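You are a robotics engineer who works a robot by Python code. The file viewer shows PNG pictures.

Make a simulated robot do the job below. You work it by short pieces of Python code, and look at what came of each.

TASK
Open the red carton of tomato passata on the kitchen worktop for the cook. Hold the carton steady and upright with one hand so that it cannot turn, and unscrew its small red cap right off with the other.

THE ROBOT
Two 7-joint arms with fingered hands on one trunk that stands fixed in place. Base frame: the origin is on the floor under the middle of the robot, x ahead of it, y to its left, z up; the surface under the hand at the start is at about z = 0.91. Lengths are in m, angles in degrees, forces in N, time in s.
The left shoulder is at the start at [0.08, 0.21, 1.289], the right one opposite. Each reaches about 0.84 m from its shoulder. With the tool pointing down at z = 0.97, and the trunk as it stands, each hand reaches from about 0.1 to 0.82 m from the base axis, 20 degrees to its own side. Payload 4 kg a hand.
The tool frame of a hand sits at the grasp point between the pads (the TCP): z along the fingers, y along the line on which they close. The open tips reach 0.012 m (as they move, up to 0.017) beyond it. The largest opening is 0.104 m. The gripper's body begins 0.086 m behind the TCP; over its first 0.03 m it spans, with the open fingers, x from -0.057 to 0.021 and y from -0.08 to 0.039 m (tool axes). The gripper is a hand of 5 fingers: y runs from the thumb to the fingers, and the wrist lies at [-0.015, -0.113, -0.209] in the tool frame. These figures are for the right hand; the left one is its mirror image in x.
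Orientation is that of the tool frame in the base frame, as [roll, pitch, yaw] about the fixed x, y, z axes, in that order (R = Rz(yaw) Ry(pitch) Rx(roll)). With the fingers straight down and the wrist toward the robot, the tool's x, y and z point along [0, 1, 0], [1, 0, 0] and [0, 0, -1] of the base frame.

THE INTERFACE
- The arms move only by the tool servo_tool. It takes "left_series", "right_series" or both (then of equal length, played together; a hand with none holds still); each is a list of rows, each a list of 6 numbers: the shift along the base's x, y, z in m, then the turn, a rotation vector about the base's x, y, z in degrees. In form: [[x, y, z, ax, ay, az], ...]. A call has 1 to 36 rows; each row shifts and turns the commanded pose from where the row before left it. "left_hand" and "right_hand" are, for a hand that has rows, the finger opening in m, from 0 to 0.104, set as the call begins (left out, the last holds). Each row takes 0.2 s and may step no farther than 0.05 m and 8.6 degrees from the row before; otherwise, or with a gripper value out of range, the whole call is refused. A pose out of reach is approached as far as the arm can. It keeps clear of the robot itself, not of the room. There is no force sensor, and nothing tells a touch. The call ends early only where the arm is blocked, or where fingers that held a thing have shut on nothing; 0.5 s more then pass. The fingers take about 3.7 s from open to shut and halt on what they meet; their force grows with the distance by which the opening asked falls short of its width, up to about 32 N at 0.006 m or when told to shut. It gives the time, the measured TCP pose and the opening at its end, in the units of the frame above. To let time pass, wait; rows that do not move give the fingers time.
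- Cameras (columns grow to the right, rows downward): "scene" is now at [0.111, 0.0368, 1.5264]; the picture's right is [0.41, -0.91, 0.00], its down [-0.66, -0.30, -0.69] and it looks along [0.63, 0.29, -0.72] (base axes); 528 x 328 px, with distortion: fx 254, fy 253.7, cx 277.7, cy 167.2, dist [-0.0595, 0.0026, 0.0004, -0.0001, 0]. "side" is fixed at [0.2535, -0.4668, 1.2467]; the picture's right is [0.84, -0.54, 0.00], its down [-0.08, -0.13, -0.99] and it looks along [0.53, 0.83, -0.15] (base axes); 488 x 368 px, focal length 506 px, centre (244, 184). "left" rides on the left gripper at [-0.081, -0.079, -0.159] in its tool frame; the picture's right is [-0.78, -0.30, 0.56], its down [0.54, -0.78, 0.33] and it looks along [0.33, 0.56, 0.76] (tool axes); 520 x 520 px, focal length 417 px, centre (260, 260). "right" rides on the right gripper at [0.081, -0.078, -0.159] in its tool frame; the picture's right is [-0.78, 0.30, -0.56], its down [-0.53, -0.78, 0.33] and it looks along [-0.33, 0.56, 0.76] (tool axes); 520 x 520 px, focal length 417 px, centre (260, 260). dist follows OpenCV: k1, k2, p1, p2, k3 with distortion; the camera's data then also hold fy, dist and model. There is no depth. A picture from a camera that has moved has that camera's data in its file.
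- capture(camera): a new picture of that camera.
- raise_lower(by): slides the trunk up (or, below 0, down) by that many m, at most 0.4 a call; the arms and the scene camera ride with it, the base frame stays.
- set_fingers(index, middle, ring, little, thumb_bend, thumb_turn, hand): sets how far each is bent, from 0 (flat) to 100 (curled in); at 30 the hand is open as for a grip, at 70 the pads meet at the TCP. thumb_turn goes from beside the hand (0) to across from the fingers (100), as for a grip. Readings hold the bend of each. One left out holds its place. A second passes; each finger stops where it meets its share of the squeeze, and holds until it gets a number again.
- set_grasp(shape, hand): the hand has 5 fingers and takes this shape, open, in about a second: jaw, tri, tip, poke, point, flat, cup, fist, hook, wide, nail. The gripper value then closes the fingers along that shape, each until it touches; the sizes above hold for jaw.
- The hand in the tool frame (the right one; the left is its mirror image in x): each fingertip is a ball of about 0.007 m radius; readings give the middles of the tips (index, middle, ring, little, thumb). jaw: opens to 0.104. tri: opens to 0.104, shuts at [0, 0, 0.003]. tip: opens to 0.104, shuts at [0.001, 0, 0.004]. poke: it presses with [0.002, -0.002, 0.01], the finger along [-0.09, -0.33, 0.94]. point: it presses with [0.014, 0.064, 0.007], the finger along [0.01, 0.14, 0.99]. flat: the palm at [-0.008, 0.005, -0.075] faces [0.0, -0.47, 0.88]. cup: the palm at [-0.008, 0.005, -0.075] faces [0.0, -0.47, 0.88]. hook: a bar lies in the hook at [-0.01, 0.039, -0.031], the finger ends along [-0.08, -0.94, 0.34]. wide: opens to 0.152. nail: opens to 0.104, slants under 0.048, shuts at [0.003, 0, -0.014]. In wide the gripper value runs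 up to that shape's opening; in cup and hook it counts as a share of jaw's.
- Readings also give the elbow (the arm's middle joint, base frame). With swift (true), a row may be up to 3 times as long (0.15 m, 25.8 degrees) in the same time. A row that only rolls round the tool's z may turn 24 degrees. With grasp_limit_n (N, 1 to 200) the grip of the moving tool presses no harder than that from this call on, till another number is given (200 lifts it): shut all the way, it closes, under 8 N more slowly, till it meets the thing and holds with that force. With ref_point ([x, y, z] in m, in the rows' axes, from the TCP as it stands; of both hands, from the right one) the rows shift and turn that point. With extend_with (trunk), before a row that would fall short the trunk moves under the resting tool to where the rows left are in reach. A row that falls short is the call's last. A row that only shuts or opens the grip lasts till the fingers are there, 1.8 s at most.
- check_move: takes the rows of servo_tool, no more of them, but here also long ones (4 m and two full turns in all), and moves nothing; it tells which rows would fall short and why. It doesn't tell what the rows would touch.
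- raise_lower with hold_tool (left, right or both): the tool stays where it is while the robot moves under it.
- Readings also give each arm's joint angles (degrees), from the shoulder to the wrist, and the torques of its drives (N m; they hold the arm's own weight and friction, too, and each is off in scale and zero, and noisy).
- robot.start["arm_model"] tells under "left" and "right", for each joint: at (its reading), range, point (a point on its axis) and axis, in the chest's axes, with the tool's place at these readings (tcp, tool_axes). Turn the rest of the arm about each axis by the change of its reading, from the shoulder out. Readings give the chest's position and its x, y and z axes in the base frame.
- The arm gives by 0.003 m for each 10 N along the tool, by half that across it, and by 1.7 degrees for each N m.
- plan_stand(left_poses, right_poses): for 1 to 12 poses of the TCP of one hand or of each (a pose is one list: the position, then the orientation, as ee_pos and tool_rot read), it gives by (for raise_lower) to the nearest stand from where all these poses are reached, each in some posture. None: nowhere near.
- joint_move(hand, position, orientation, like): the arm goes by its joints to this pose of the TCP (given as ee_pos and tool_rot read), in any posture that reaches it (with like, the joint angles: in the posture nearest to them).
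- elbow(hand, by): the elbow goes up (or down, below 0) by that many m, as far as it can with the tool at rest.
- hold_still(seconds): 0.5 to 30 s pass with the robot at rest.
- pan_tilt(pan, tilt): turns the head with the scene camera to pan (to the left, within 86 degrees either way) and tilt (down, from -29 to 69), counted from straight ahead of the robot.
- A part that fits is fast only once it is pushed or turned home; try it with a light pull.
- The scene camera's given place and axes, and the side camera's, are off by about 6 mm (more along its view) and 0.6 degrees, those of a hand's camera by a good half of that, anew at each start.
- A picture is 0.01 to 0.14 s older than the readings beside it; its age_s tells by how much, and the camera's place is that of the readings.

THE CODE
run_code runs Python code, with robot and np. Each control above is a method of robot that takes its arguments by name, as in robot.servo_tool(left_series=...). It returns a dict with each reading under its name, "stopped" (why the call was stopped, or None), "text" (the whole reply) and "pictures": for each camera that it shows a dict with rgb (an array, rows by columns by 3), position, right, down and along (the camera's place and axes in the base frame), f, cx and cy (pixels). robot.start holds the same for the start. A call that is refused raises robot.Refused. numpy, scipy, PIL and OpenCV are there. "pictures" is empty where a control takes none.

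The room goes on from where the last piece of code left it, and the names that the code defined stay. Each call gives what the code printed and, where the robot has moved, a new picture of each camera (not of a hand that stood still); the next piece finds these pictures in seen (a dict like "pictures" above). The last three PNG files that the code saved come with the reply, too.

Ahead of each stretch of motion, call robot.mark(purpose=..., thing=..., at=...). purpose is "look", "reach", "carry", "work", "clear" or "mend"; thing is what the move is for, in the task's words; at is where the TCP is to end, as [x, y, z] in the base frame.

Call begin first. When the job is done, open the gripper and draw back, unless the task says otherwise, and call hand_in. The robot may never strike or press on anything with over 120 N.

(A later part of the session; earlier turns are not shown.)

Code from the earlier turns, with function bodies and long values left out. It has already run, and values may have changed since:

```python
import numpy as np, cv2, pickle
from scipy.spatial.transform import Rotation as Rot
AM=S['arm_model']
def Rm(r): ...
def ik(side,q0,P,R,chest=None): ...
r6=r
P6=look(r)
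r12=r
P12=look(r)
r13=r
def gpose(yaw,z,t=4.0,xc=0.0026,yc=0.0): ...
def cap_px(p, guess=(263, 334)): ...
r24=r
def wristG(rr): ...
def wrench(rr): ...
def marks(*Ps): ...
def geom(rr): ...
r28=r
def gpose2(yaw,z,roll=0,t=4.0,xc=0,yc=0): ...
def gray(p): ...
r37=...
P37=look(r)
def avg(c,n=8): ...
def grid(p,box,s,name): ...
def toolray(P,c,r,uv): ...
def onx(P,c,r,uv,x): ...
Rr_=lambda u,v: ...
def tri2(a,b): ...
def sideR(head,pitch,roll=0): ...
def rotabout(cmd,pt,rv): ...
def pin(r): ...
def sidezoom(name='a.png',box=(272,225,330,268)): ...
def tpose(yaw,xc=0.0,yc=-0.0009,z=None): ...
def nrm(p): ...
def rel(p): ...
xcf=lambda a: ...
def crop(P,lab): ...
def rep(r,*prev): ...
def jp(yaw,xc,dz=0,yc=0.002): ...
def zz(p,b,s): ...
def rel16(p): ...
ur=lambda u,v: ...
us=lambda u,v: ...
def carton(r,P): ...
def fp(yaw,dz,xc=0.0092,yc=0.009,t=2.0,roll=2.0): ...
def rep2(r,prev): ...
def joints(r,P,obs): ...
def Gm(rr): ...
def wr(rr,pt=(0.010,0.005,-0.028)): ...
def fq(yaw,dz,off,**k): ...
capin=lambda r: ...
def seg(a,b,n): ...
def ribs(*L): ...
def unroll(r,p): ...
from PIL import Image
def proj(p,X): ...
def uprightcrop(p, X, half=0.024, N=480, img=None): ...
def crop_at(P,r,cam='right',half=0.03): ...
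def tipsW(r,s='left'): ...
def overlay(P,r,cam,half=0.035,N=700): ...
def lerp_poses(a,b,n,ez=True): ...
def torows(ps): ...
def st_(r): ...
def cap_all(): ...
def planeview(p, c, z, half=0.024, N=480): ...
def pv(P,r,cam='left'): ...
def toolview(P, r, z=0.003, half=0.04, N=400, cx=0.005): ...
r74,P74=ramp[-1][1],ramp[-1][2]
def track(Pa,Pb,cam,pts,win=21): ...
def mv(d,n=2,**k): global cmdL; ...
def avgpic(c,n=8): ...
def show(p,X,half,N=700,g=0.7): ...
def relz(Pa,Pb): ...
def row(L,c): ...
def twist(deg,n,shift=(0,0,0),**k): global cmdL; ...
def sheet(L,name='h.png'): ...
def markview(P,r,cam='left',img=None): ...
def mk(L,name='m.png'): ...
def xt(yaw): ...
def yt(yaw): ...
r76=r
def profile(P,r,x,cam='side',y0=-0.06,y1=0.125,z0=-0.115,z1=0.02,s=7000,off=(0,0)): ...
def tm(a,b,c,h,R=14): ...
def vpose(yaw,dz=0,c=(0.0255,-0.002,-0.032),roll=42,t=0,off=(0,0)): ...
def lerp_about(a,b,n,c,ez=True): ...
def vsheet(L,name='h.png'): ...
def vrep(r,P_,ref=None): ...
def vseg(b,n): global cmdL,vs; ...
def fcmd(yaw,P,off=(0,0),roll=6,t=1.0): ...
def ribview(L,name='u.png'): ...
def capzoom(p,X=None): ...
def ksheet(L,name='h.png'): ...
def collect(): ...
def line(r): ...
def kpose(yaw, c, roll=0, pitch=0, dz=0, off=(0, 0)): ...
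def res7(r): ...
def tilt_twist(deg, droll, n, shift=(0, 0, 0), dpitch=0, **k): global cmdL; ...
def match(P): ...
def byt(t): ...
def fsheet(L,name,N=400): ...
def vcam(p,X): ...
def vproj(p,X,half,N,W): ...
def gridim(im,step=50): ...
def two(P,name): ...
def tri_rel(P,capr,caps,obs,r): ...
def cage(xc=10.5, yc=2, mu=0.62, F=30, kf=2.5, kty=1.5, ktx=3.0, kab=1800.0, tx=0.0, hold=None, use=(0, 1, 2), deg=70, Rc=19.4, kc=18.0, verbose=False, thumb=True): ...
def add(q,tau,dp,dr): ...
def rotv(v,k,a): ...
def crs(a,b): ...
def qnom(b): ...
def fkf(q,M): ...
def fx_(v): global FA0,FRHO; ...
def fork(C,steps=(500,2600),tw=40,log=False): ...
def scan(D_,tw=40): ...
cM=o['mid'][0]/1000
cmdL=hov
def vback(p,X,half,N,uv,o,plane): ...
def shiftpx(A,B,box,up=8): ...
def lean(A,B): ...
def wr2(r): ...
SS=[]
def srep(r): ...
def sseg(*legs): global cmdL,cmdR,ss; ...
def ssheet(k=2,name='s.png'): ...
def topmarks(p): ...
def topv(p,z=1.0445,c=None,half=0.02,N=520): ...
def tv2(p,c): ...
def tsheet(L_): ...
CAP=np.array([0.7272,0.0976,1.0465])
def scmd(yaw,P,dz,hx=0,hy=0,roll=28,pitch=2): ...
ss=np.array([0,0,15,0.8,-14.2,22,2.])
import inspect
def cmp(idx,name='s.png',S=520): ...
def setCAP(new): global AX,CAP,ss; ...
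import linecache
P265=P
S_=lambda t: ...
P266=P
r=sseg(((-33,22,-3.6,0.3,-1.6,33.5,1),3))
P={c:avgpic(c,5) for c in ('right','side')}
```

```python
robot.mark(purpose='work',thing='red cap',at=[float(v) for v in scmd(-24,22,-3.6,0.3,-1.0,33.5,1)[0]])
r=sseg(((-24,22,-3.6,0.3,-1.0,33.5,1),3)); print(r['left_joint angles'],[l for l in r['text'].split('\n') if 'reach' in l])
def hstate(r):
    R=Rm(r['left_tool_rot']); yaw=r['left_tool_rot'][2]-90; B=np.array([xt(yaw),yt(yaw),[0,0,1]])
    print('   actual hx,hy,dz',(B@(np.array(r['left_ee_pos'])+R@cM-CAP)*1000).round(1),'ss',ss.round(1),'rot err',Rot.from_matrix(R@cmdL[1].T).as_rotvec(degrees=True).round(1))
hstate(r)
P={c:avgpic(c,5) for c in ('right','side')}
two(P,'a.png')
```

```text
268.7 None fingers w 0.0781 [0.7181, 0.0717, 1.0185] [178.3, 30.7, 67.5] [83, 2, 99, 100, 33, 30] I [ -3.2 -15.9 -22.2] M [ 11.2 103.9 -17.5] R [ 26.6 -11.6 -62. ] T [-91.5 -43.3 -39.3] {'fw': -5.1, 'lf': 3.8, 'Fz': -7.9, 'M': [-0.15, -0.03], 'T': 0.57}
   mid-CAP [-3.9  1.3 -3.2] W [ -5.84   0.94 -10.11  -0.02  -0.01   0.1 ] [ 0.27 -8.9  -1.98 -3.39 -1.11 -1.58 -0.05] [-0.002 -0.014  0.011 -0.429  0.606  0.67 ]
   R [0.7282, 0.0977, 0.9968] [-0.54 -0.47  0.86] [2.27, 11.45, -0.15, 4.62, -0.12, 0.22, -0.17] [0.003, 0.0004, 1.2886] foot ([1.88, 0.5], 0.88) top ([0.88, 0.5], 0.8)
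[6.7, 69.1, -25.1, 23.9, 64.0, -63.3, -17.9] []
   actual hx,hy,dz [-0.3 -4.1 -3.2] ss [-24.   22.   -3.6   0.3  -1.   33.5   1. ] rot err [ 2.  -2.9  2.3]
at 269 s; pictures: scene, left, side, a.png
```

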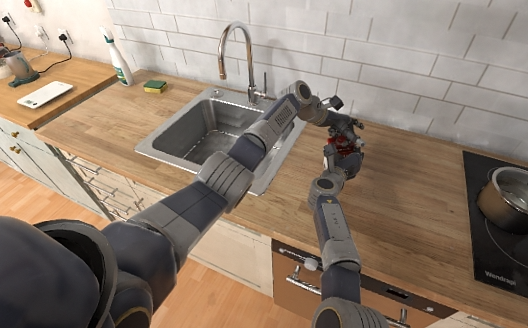

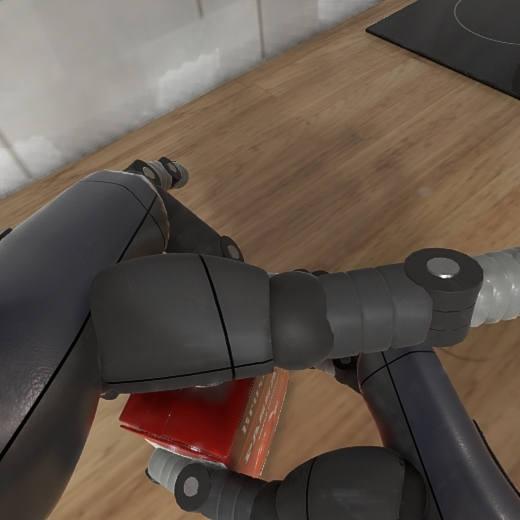

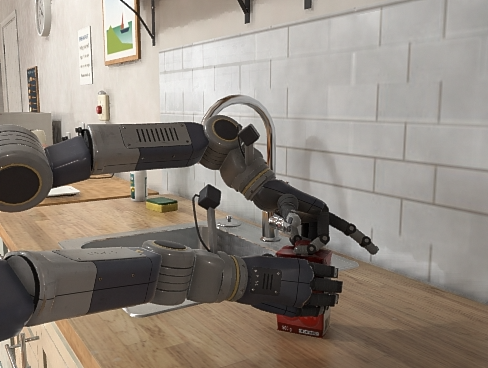

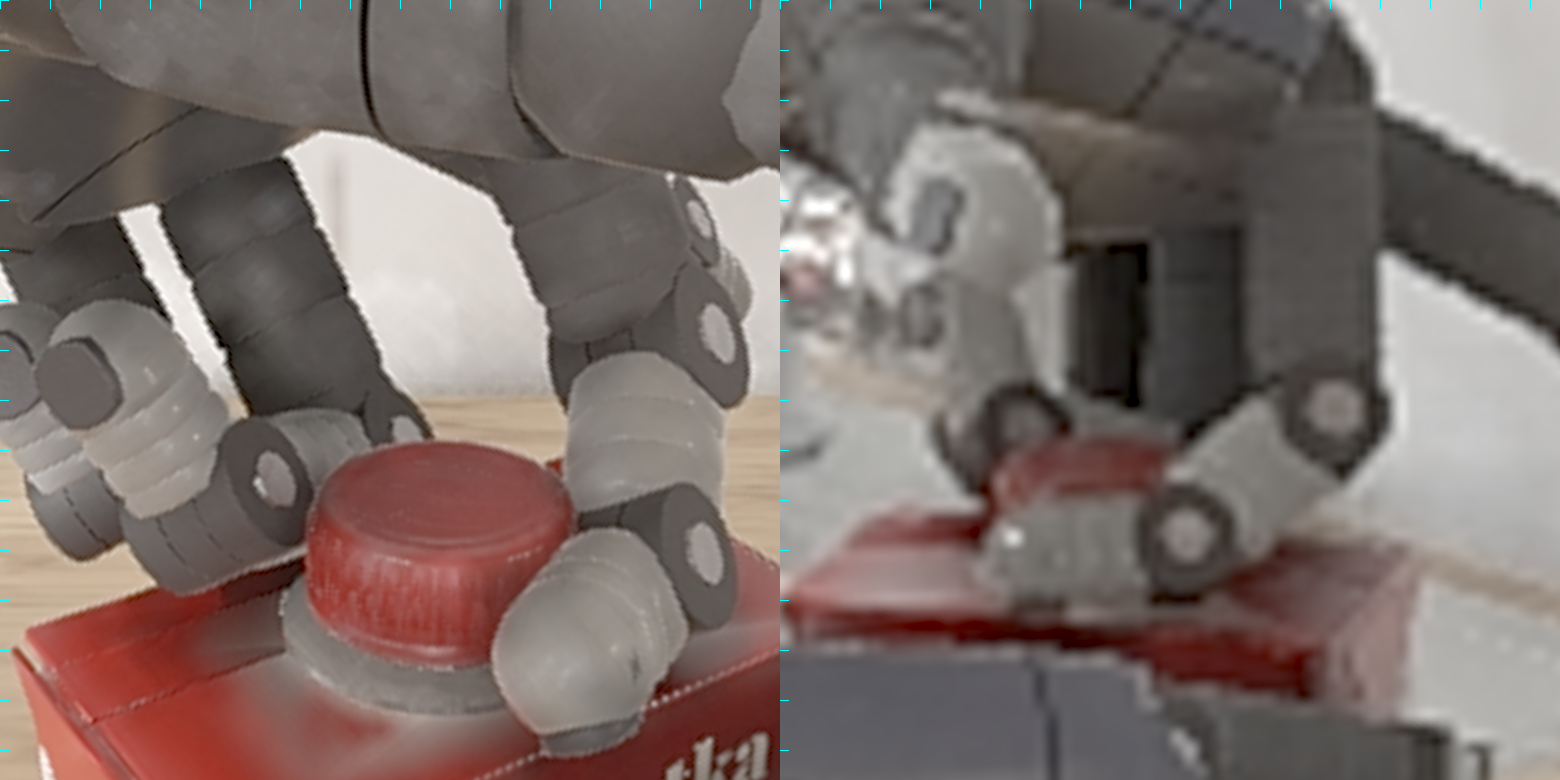

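```python
P269=P
tri_rel(P,(441,495),(318,454),{'idxDIP':((705,552),(404,536),7.3),'idxTip':((571,661),(260,555),0),'ringDIP':((276,480),(247,428),7.3)},r)
ss=np.array((-21.7,10,-3.2,-0.6,-5.0,31.1,1.6)); cmdL=scmd(*ss)
r=robot.set_fingers(hand='left',ring=93.5); st_(r); srep(r); hstate(r)
P={c:avgpic(c,5) for c in ('right','side')}
two(P,'a.png'); tsheet([P266['right'],P269['right'],P['right']])
```

```text
268.7 [178.3, 30.7, 67.5] offs [34. 48.] [-98. -25.] tips [[-3.2, -15.9, -22.2], [26.599999999999998, -11.6, -62.0]]
   idxDIP rel cap (x left,y fwd,up) [-21.7   2.7  -6.4] tool [ -6.8   5.2 -21. ] [-0.  1.  1. -3.]
   idxTip rel cap (x left,y fwd,up) [-19.2 -14.2  -7.7] tool [ -3.9 -11.7 -21.6] [ 0. -1. -1.  2.]
   ringDIP rel cap (x left,y fwd,up) [24.  -3.8 -3.6] tool [ 31.2  -0.6 -46.9] [-0.  1.  1. -3.]
270.0 None fingers w 0.0799 [0.7168, 0.0734, 1.0201] [178.2, 30.5, 68.0] [82, 2, 94, 100, 33, 30] I [ -4.  -13.2 -18.5] M [ 11.2 103.9 -17.5] R [ 25.4 -17.  -52.7] T [-91.5 -43.3 -39.3] {'fw': -5.2, 'lf': 0.3, 'Fz': -9.1, 'M': [-0.23, -0.01], 'T': 0.37}
   mid-CAP [-5.5  3.  -1.5] W [ -3.64  -2.12 -11.58  -0.04  -0.    -0.  ] [-1.56 -8.9  -1.74 -4.3  -0.55 -1.5  -0.08] [-0.002 -0.014  0.011 -0.437  0.6    0.67 ]
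   R [0.7288, 0.0972, 0.9965] [-0.47 -0.41  0.45] [0.33, 11.81, -0.78, 4.45, -0.16, 0.53, -0.14] [0.0027, 0.0009, 1.2885] foot ([2.12, 0.75], 0.93) top ([2.0, 0.62], 0.81)
   actual hx,hy,dz [ 0.7 -6.2 -1.5] ss [-21.7  10.   -3.2  -0.6  -5.   31.1   1.6] rot err [ 0.4 -0.8  0.6]
at 270 s; pictures: scene, side, a.png, m.png
```

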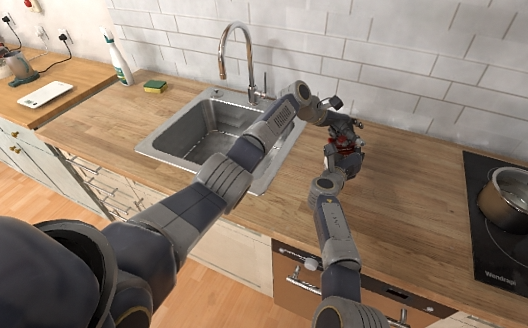

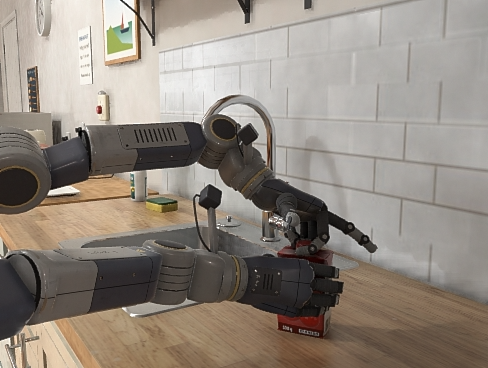

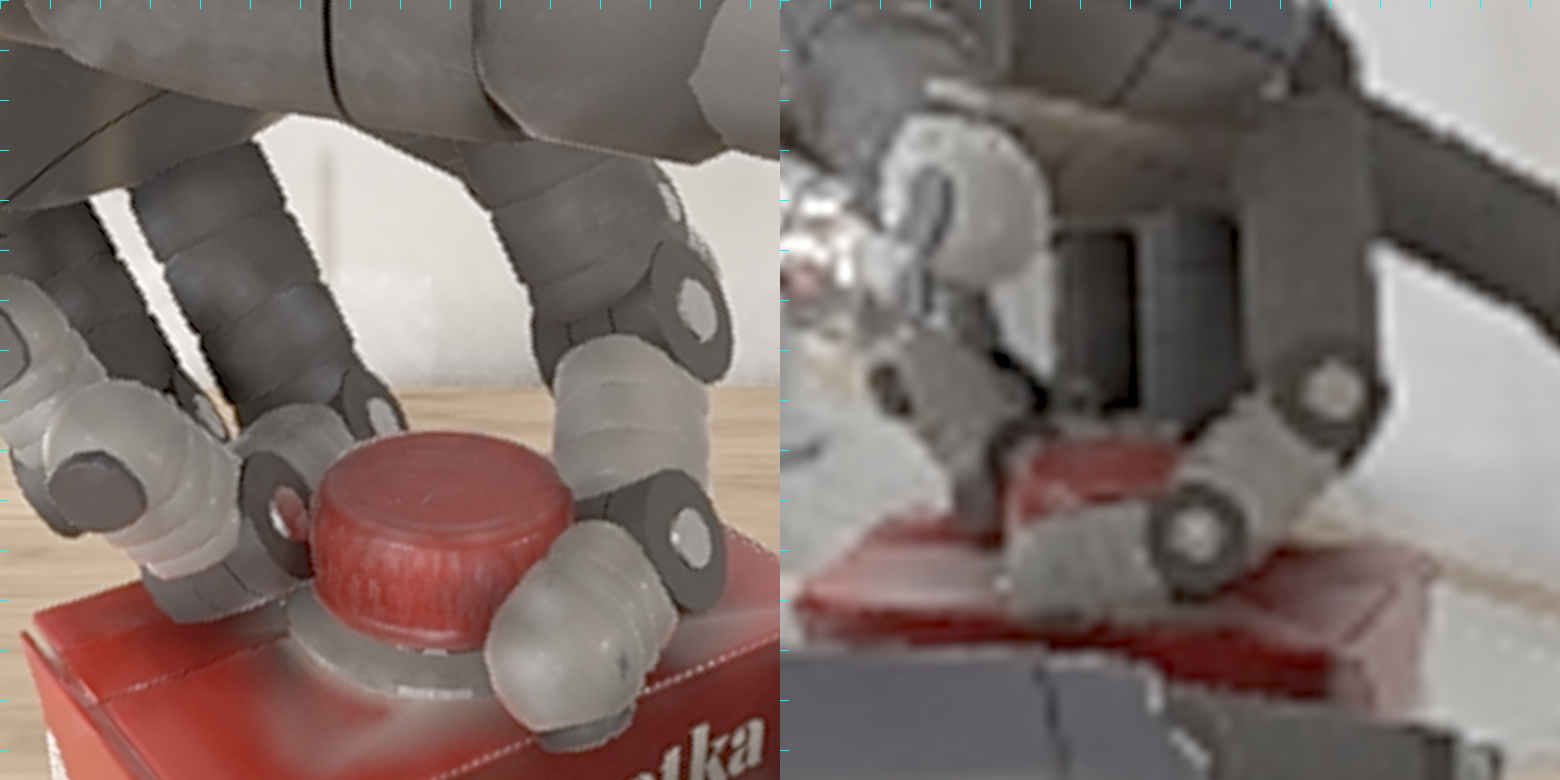

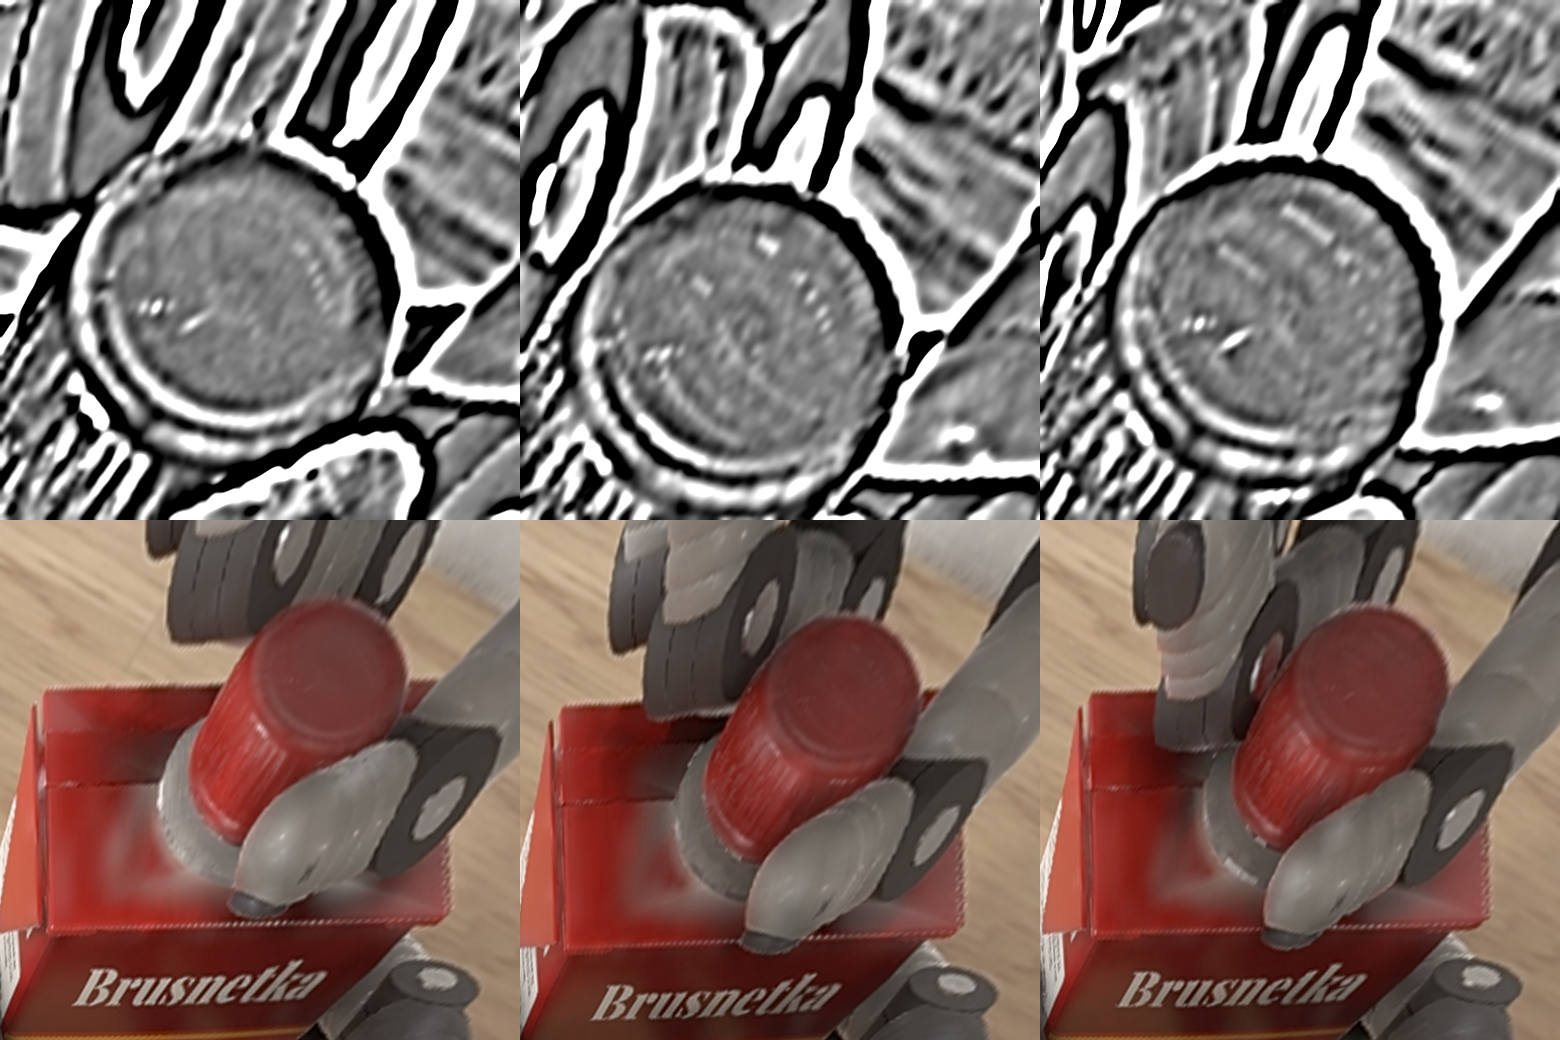

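```python
P270=P
robot.mark(purpose='work',thing='red cap',at=[float(v) for v in scmd(-2,8,-0.8,0.9,-5.6,28.5,1)[0]])
r=sseg(((-16,9,-1.3,0.7,-5.6,30.3,1.4),2),((-2,8,-0.8,0.9,-5.6,28.5,1),4)); hstate(r)
P={c:avgpic(c,5) for c in ('right','side')}
two(P,'a.png'); tsheet([P266['right'],P270['right'],P['right']])
```

```text
271.9 None fingers w 0.0751 [0.7254, 0.0714, 1.0186] [179.3, 27.5, 87.6] [85, 2, 95, 100, 33, 30] I [ -5.9 -19.  -25.1] M [ 11.2 103.9 -17.5] R [ 30.6 -20.4 -54.2] T [-91.5 -43.3 -39.3] {'fw': -9.3, 'lf': 4.8, 'Fz': -1.7, 'M': [-0.22, 0.0], 'T': 0.38}
   mid-CAP [-5.2  0.7 -1.6] W [-11.64  -0.48  -3.58  -0.03  -0.     0.11] [-1.19 -5.77 -1.56 -1.22  0.88 -2.17  0.03] [ 0.002 -0.014  0.01  -0.601  0.391  0.697]
   R [0.7274, 0.0969, 0.9959] [-0.75 -0.61  1.1 ] [3.12, 11.17, 0.36, 4.47, 0.02, 0.1, -0.02] [0.0025, 0.0003, 1.2911] foot ([2.0, 0.62], 0.91) top ([0.38, 0.75], 0.81)
   actual hx,hy,dz [ 0.5 -5.2 -1.6] ss [-2.   8.  -0.8  0.9 -5.6 28.5  1. ] rot err [ 0.9 -0.2 -0.1]
at 272 s; pictures: scene, left, side, a.png, m.png
```

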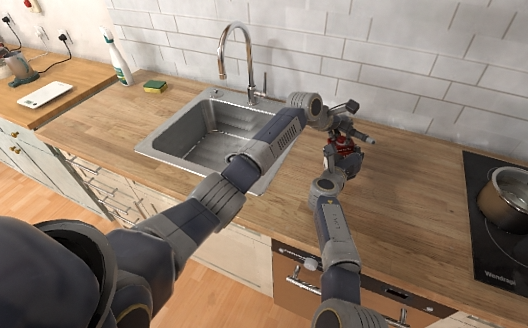

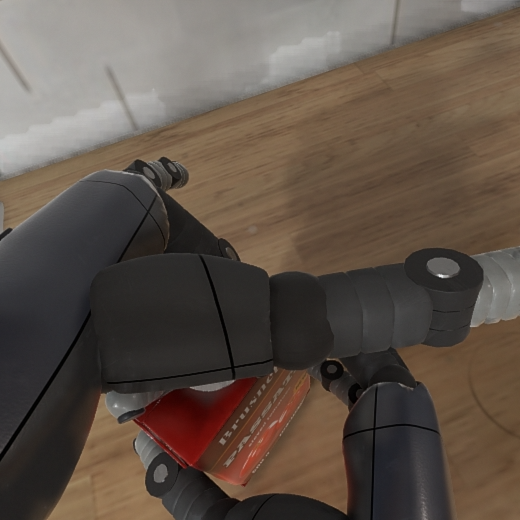

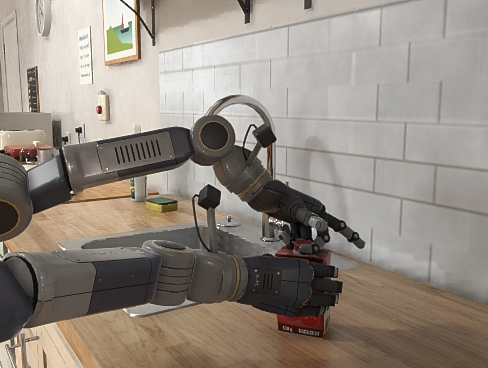

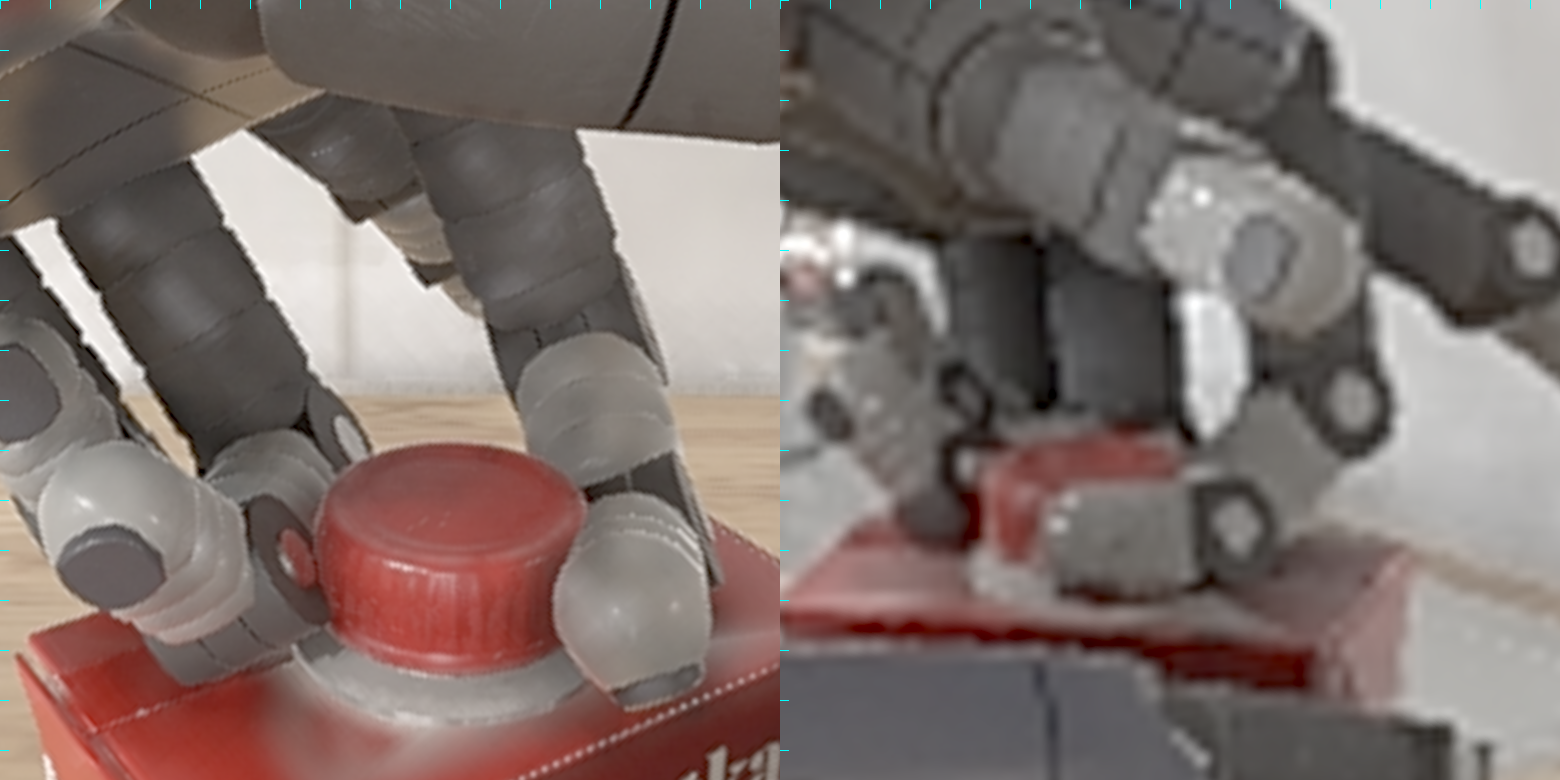

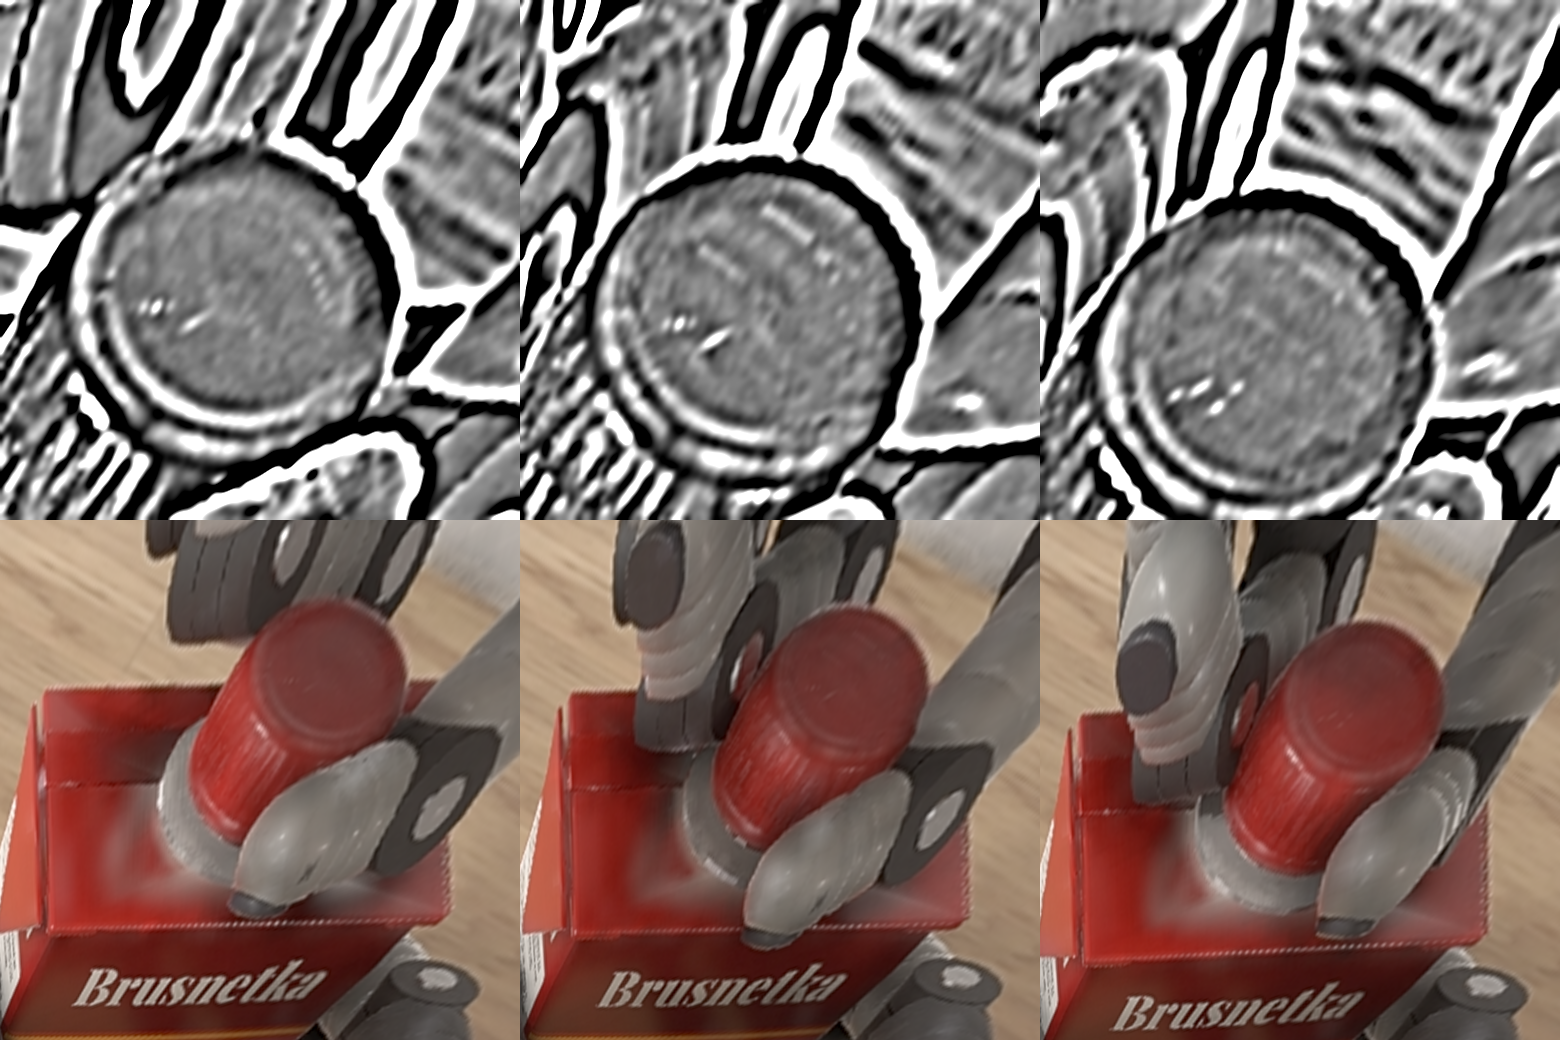

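```python
P272=P
robot.mark(purpose='work',thing='red cap',at=[float(v) for v in scmd(20,13,-1.2,0.6,-4.2,28,1)[0]])
r=sseg(((4,13,-1.2,0.7,-4.4,28.3,1),2),((20,13,-1.2,0.6,-4.2,28,1),4)); hstate(r)
P={c:avgpic(c,5) for c in ('right','side')}
two(P,'a.png'); tsheet([P270['right'],P272['right'],P['right']])
```

```text
273.6 None fingers w 0.0792 [0.7345, 0.0747, 1.0194] [179.3, 27.0, 109.8] [82, 2, 94, 100, 33, 30] I [ -3.1 -12.8 -19.8] M [ 11.2 103.9 -17.5] R [ 25.1 -18.3 -52.6] T [-91.5 -43.3 -39.3] {'fw': 2.8, 'lf': -5.7, 'Fz': -15.0, 'M': [-0.19, -0.01], 'T': 0.07}
   mid-CAP [-5.5  1.7 -0.6] W [  4.42  -2.47 -15.98  -0.01  -0.02  -0.22] [ -1.11 -10.39  -2.56  -4.55   0.29  -1.17  -0.24] [ 0.007 -0.012  0.01  -0.7    0.132  0.702]
   R [0.7294, 0.0968, 0.9957] [-0.54 -0.46  0.56] [-0.8, 12.32, -1.28, 3.8, -0.29, 0.58, -0.04] [0.0023, 0.0012, 1.2902] foot ([2.62, 0.62], 0.87) top ([3.38, 0.62], 0.66)
   actual hx,hy,dz [ 3.5 -4.5 -0.6] ss [20.  13.  -1.2  0.6 -4.2 28.   1. ] rot err [ 0.6 -0.1  0.1]
at 274 s; pictures: scene, left, side, a.png, m.png
```

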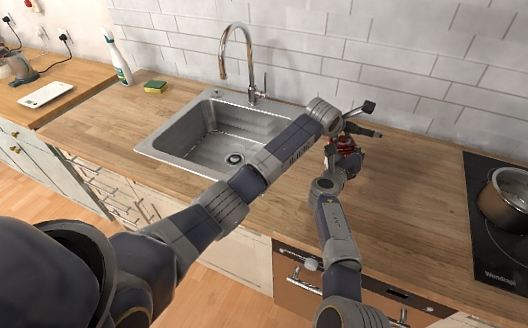

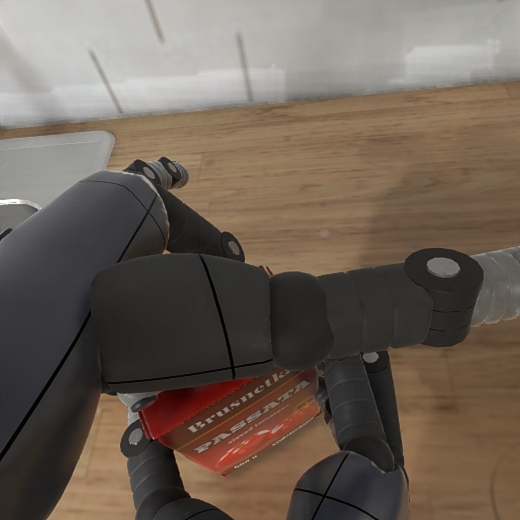

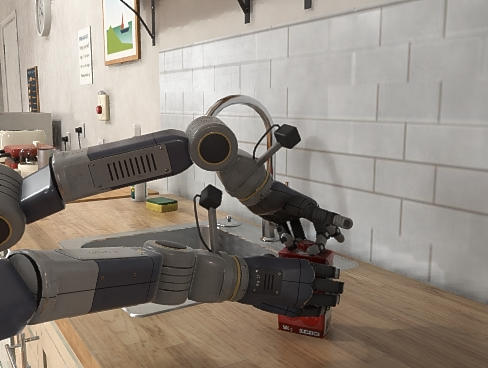

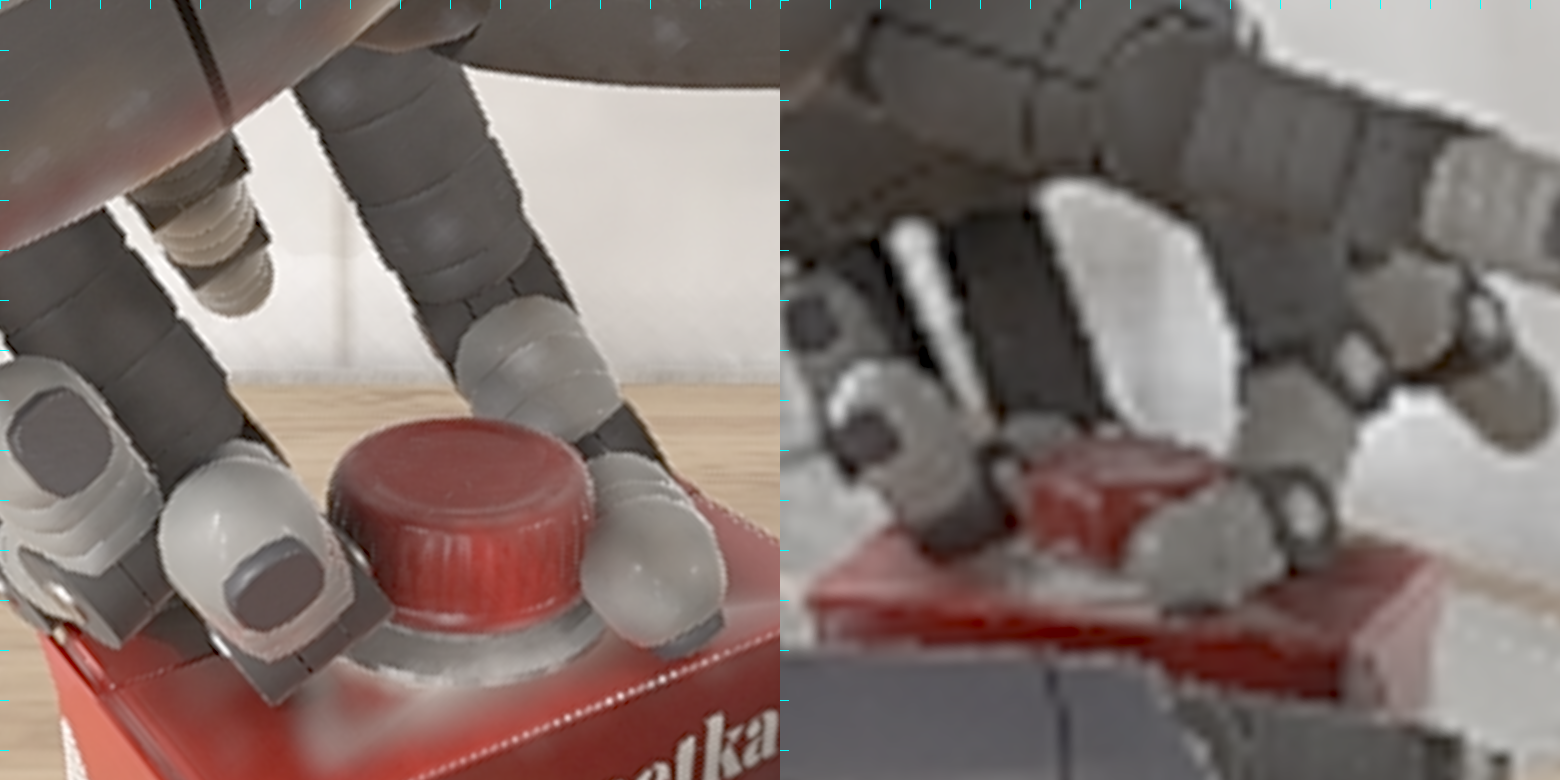

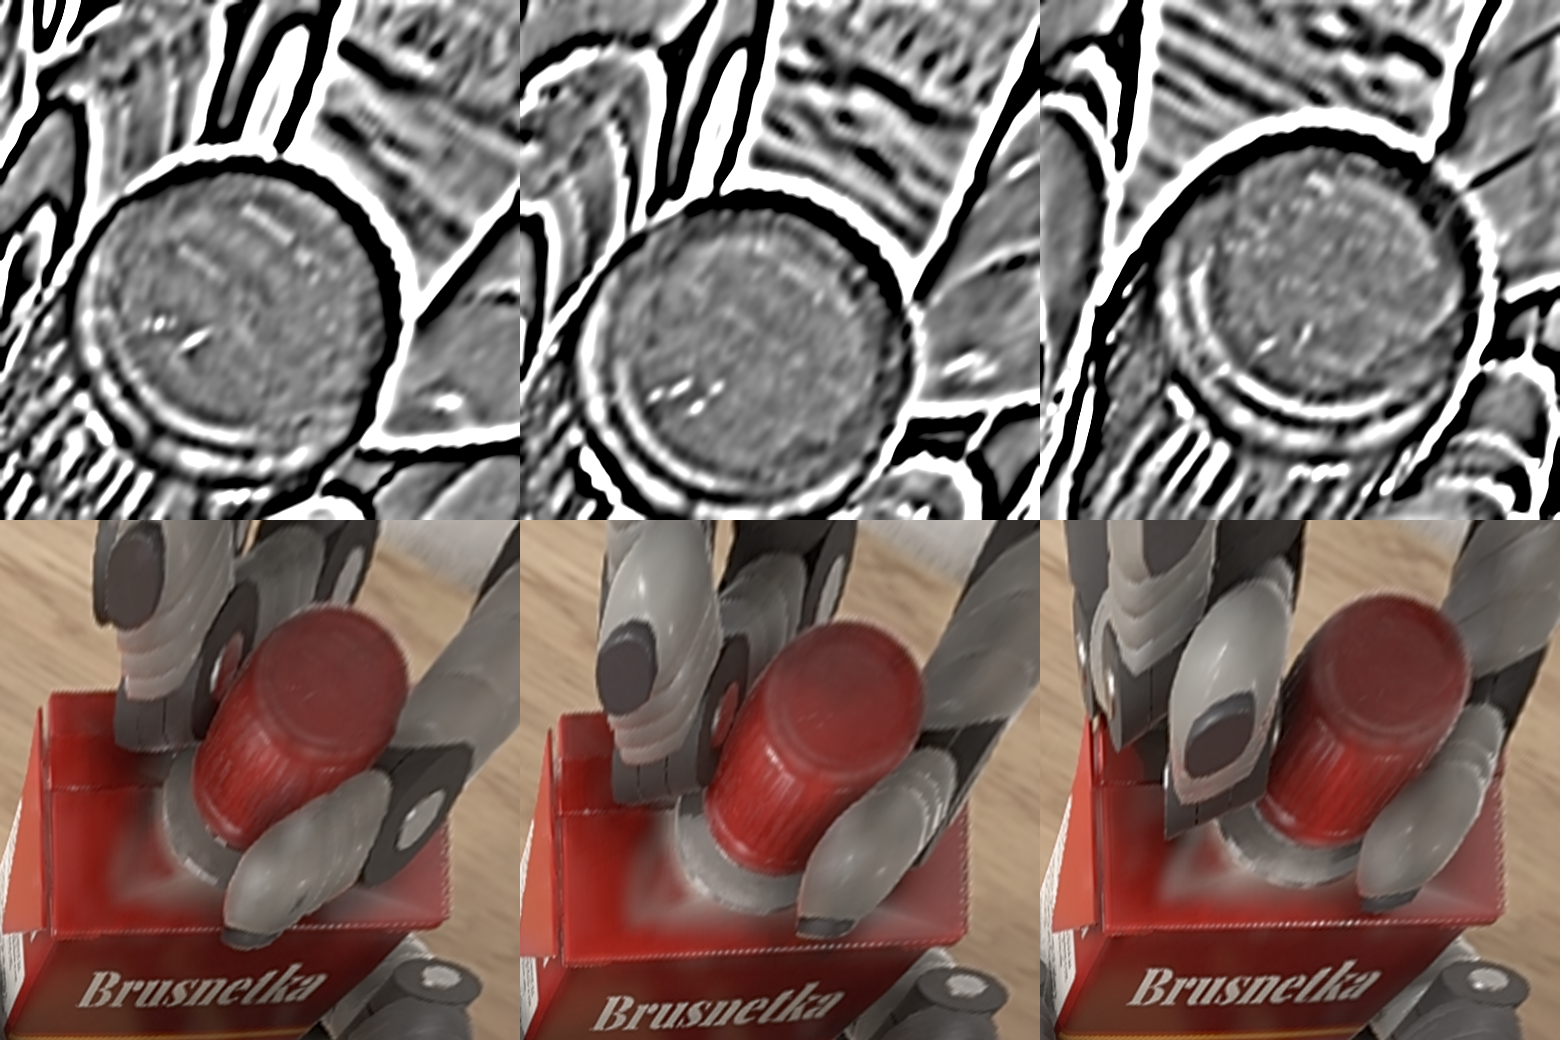

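```python
P274=P
def pair(P_,S=520): return np.vstack([show(P_['right'],CAP+[0,0,0.008],0.04,S,0.55),show(P_['side'],CAP+[-0.008,0.006,0.015],0.05,S,0.55)])
Image.fromarray(np.hstack([pair(Q) for Q in (P6,P12,P37)])).save('a.png')
for r_ in (r6,r12,r13,r24,r28,r37,r74,r76): st_(r_); print(r_['left_joint angles'])
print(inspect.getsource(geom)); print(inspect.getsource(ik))
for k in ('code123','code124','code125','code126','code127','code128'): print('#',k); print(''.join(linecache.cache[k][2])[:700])
```

```text
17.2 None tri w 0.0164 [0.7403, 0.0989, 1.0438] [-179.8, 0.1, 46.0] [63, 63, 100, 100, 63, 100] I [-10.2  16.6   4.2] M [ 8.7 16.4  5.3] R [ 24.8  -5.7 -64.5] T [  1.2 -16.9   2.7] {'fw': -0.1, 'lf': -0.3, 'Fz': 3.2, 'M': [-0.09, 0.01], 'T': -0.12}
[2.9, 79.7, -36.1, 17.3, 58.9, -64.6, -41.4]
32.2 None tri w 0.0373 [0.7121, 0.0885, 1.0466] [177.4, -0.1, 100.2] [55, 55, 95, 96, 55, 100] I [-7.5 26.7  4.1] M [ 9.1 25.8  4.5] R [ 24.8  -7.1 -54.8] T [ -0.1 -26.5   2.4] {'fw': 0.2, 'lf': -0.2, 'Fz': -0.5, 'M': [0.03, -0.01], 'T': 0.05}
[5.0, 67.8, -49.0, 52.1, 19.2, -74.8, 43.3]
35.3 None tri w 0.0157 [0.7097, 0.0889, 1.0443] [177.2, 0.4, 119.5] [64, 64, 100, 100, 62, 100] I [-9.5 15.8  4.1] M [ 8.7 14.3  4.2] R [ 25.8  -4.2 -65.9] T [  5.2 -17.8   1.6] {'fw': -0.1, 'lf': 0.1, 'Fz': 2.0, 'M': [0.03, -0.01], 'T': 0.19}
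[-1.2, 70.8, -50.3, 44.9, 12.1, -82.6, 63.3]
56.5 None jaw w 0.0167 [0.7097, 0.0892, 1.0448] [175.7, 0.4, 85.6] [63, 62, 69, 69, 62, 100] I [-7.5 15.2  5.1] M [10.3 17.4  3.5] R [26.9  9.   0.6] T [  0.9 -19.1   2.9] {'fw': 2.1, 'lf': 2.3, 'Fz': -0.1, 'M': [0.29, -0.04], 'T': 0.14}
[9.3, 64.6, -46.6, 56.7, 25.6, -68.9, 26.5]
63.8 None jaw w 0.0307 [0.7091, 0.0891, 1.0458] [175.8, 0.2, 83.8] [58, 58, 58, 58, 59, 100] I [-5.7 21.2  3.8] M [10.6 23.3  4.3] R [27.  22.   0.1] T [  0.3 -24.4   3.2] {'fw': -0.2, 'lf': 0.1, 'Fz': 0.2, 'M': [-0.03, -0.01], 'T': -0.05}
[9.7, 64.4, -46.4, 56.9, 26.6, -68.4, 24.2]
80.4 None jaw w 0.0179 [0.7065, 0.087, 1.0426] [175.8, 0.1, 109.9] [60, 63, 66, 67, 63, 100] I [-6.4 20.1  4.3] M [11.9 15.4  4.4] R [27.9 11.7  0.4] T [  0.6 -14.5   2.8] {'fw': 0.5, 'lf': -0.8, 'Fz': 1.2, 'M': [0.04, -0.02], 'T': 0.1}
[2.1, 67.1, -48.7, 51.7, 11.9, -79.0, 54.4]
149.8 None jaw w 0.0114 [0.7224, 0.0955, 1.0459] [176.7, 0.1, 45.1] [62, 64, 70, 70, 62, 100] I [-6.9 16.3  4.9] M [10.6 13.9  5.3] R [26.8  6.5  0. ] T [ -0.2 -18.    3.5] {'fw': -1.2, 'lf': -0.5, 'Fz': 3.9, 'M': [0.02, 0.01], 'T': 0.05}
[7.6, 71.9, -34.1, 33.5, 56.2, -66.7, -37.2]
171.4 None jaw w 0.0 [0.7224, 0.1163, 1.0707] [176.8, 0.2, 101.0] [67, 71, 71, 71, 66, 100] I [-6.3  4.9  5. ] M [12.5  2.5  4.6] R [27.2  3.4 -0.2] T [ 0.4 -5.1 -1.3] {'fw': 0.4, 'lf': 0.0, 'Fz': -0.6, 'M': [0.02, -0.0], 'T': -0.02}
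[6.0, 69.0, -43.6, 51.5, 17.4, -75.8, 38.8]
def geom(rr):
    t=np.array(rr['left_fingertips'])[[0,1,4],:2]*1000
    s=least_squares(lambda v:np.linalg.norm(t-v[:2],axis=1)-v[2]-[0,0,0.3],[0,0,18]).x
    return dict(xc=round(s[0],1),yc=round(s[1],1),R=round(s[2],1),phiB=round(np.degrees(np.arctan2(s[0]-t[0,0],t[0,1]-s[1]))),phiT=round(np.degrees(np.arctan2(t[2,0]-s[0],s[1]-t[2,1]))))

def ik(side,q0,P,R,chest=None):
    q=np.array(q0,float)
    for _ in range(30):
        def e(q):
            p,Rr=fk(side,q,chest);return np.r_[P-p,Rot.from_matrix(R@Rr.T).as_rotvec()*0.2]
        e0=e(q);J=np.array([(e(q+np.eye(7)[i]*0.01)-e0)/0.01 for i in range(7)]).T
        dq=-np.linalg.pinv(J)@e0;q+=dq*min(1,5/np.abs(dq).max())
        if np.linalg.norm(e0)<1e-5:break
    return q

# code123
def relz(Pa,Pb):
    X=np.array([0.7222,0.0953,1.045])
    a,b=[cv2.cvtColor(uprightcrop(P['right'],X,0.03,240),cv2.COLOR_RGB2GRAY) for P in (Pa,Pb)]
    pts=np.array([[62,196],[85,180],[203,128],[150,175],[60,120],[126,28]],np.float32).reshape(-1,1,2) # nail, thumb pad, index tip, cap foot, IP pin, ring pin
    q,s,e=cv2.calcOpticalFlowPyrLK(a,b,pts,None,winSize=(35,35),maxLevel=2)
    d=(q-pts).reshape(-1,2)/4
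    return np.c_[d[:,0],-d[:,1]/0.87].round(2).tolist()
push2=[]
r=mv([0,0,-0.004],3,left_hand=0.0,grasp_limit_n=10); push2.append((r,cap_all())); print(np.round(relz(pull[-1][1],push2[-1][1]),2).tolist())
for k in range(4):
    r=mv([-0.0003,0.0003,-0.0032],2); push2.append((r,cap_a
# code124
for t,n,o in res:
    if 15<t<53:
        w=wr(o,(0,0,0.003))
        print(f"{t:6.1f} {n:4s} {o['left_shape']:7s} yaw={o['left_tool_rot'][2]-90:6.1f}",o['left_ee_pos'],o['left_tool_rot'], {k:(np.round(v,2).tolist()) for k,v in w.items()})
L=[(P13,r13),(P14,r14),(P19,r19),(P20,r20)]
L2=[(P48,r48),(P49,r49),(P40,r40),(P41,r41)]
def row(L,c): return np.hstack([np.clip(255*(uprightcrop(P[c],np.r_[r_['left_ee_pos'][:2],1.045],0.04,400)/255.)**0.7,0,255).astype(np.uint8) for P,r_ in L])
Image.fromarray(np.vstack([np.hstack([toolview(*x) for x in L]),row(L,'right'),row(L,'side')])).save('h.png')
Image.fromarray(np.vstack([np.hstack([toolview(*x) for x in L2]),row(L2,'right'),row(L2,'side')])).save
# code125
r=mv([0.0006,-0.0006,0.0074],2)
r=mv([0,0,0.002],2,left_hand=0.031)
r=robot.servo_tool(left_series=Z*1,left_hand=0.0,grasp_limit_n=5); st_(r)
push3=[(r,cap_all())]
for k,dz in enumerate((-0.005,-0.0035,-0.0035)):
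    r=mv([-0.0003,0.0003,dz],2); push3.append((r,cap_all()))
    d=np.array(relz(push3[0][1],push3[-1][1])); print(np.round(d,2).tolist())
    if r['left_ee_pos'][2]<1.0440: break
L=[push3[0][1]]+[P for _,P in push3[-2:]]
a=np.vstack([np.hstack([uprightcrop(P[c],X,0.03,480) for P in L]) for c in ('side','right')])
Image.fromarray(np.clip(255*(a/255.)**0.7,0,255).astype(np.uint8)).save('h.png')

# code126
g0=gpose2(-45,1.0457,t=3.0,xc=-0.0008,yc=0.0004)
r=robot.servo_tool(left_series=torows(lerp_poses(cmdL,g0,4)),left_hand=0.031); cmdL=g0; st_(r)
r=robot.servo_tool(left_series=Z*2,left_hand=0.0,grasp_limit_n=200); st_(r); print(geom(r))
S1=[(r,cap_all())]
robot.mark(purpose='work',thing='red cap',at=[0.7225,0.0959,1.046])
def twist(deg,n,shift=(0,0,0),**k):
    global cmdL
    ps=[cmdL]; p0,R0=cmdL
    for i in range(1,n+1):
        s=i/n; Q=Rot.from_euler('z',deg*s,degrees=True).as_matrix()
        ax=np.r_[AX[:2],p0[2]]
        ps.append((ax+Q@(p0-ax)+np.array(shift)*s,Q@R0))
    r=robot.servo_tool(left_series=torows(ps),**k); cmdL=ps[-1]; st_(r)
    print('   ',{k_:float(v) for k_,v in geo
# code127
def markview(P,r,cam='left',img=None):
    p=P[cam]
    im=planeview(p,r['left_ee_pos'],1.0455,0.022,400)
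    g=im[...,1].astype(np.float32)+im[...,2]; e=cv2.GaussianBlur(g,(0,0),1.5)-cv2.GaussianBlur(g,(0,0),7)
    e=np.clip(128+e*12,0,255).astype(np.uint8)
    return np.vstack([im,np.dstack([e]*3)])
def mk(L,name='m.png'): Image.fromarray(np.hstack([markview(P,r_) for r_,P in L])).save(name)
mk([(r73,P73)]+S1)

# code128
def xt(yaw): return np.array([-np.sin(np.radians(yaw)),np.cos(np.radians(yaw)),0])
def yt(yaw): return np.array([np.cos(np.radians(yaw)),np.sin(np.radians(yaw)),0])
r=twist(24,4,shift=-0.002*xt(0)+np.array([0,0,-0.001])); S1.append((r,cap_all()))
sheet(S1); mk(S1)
at 274 s; pictures: a.png
```

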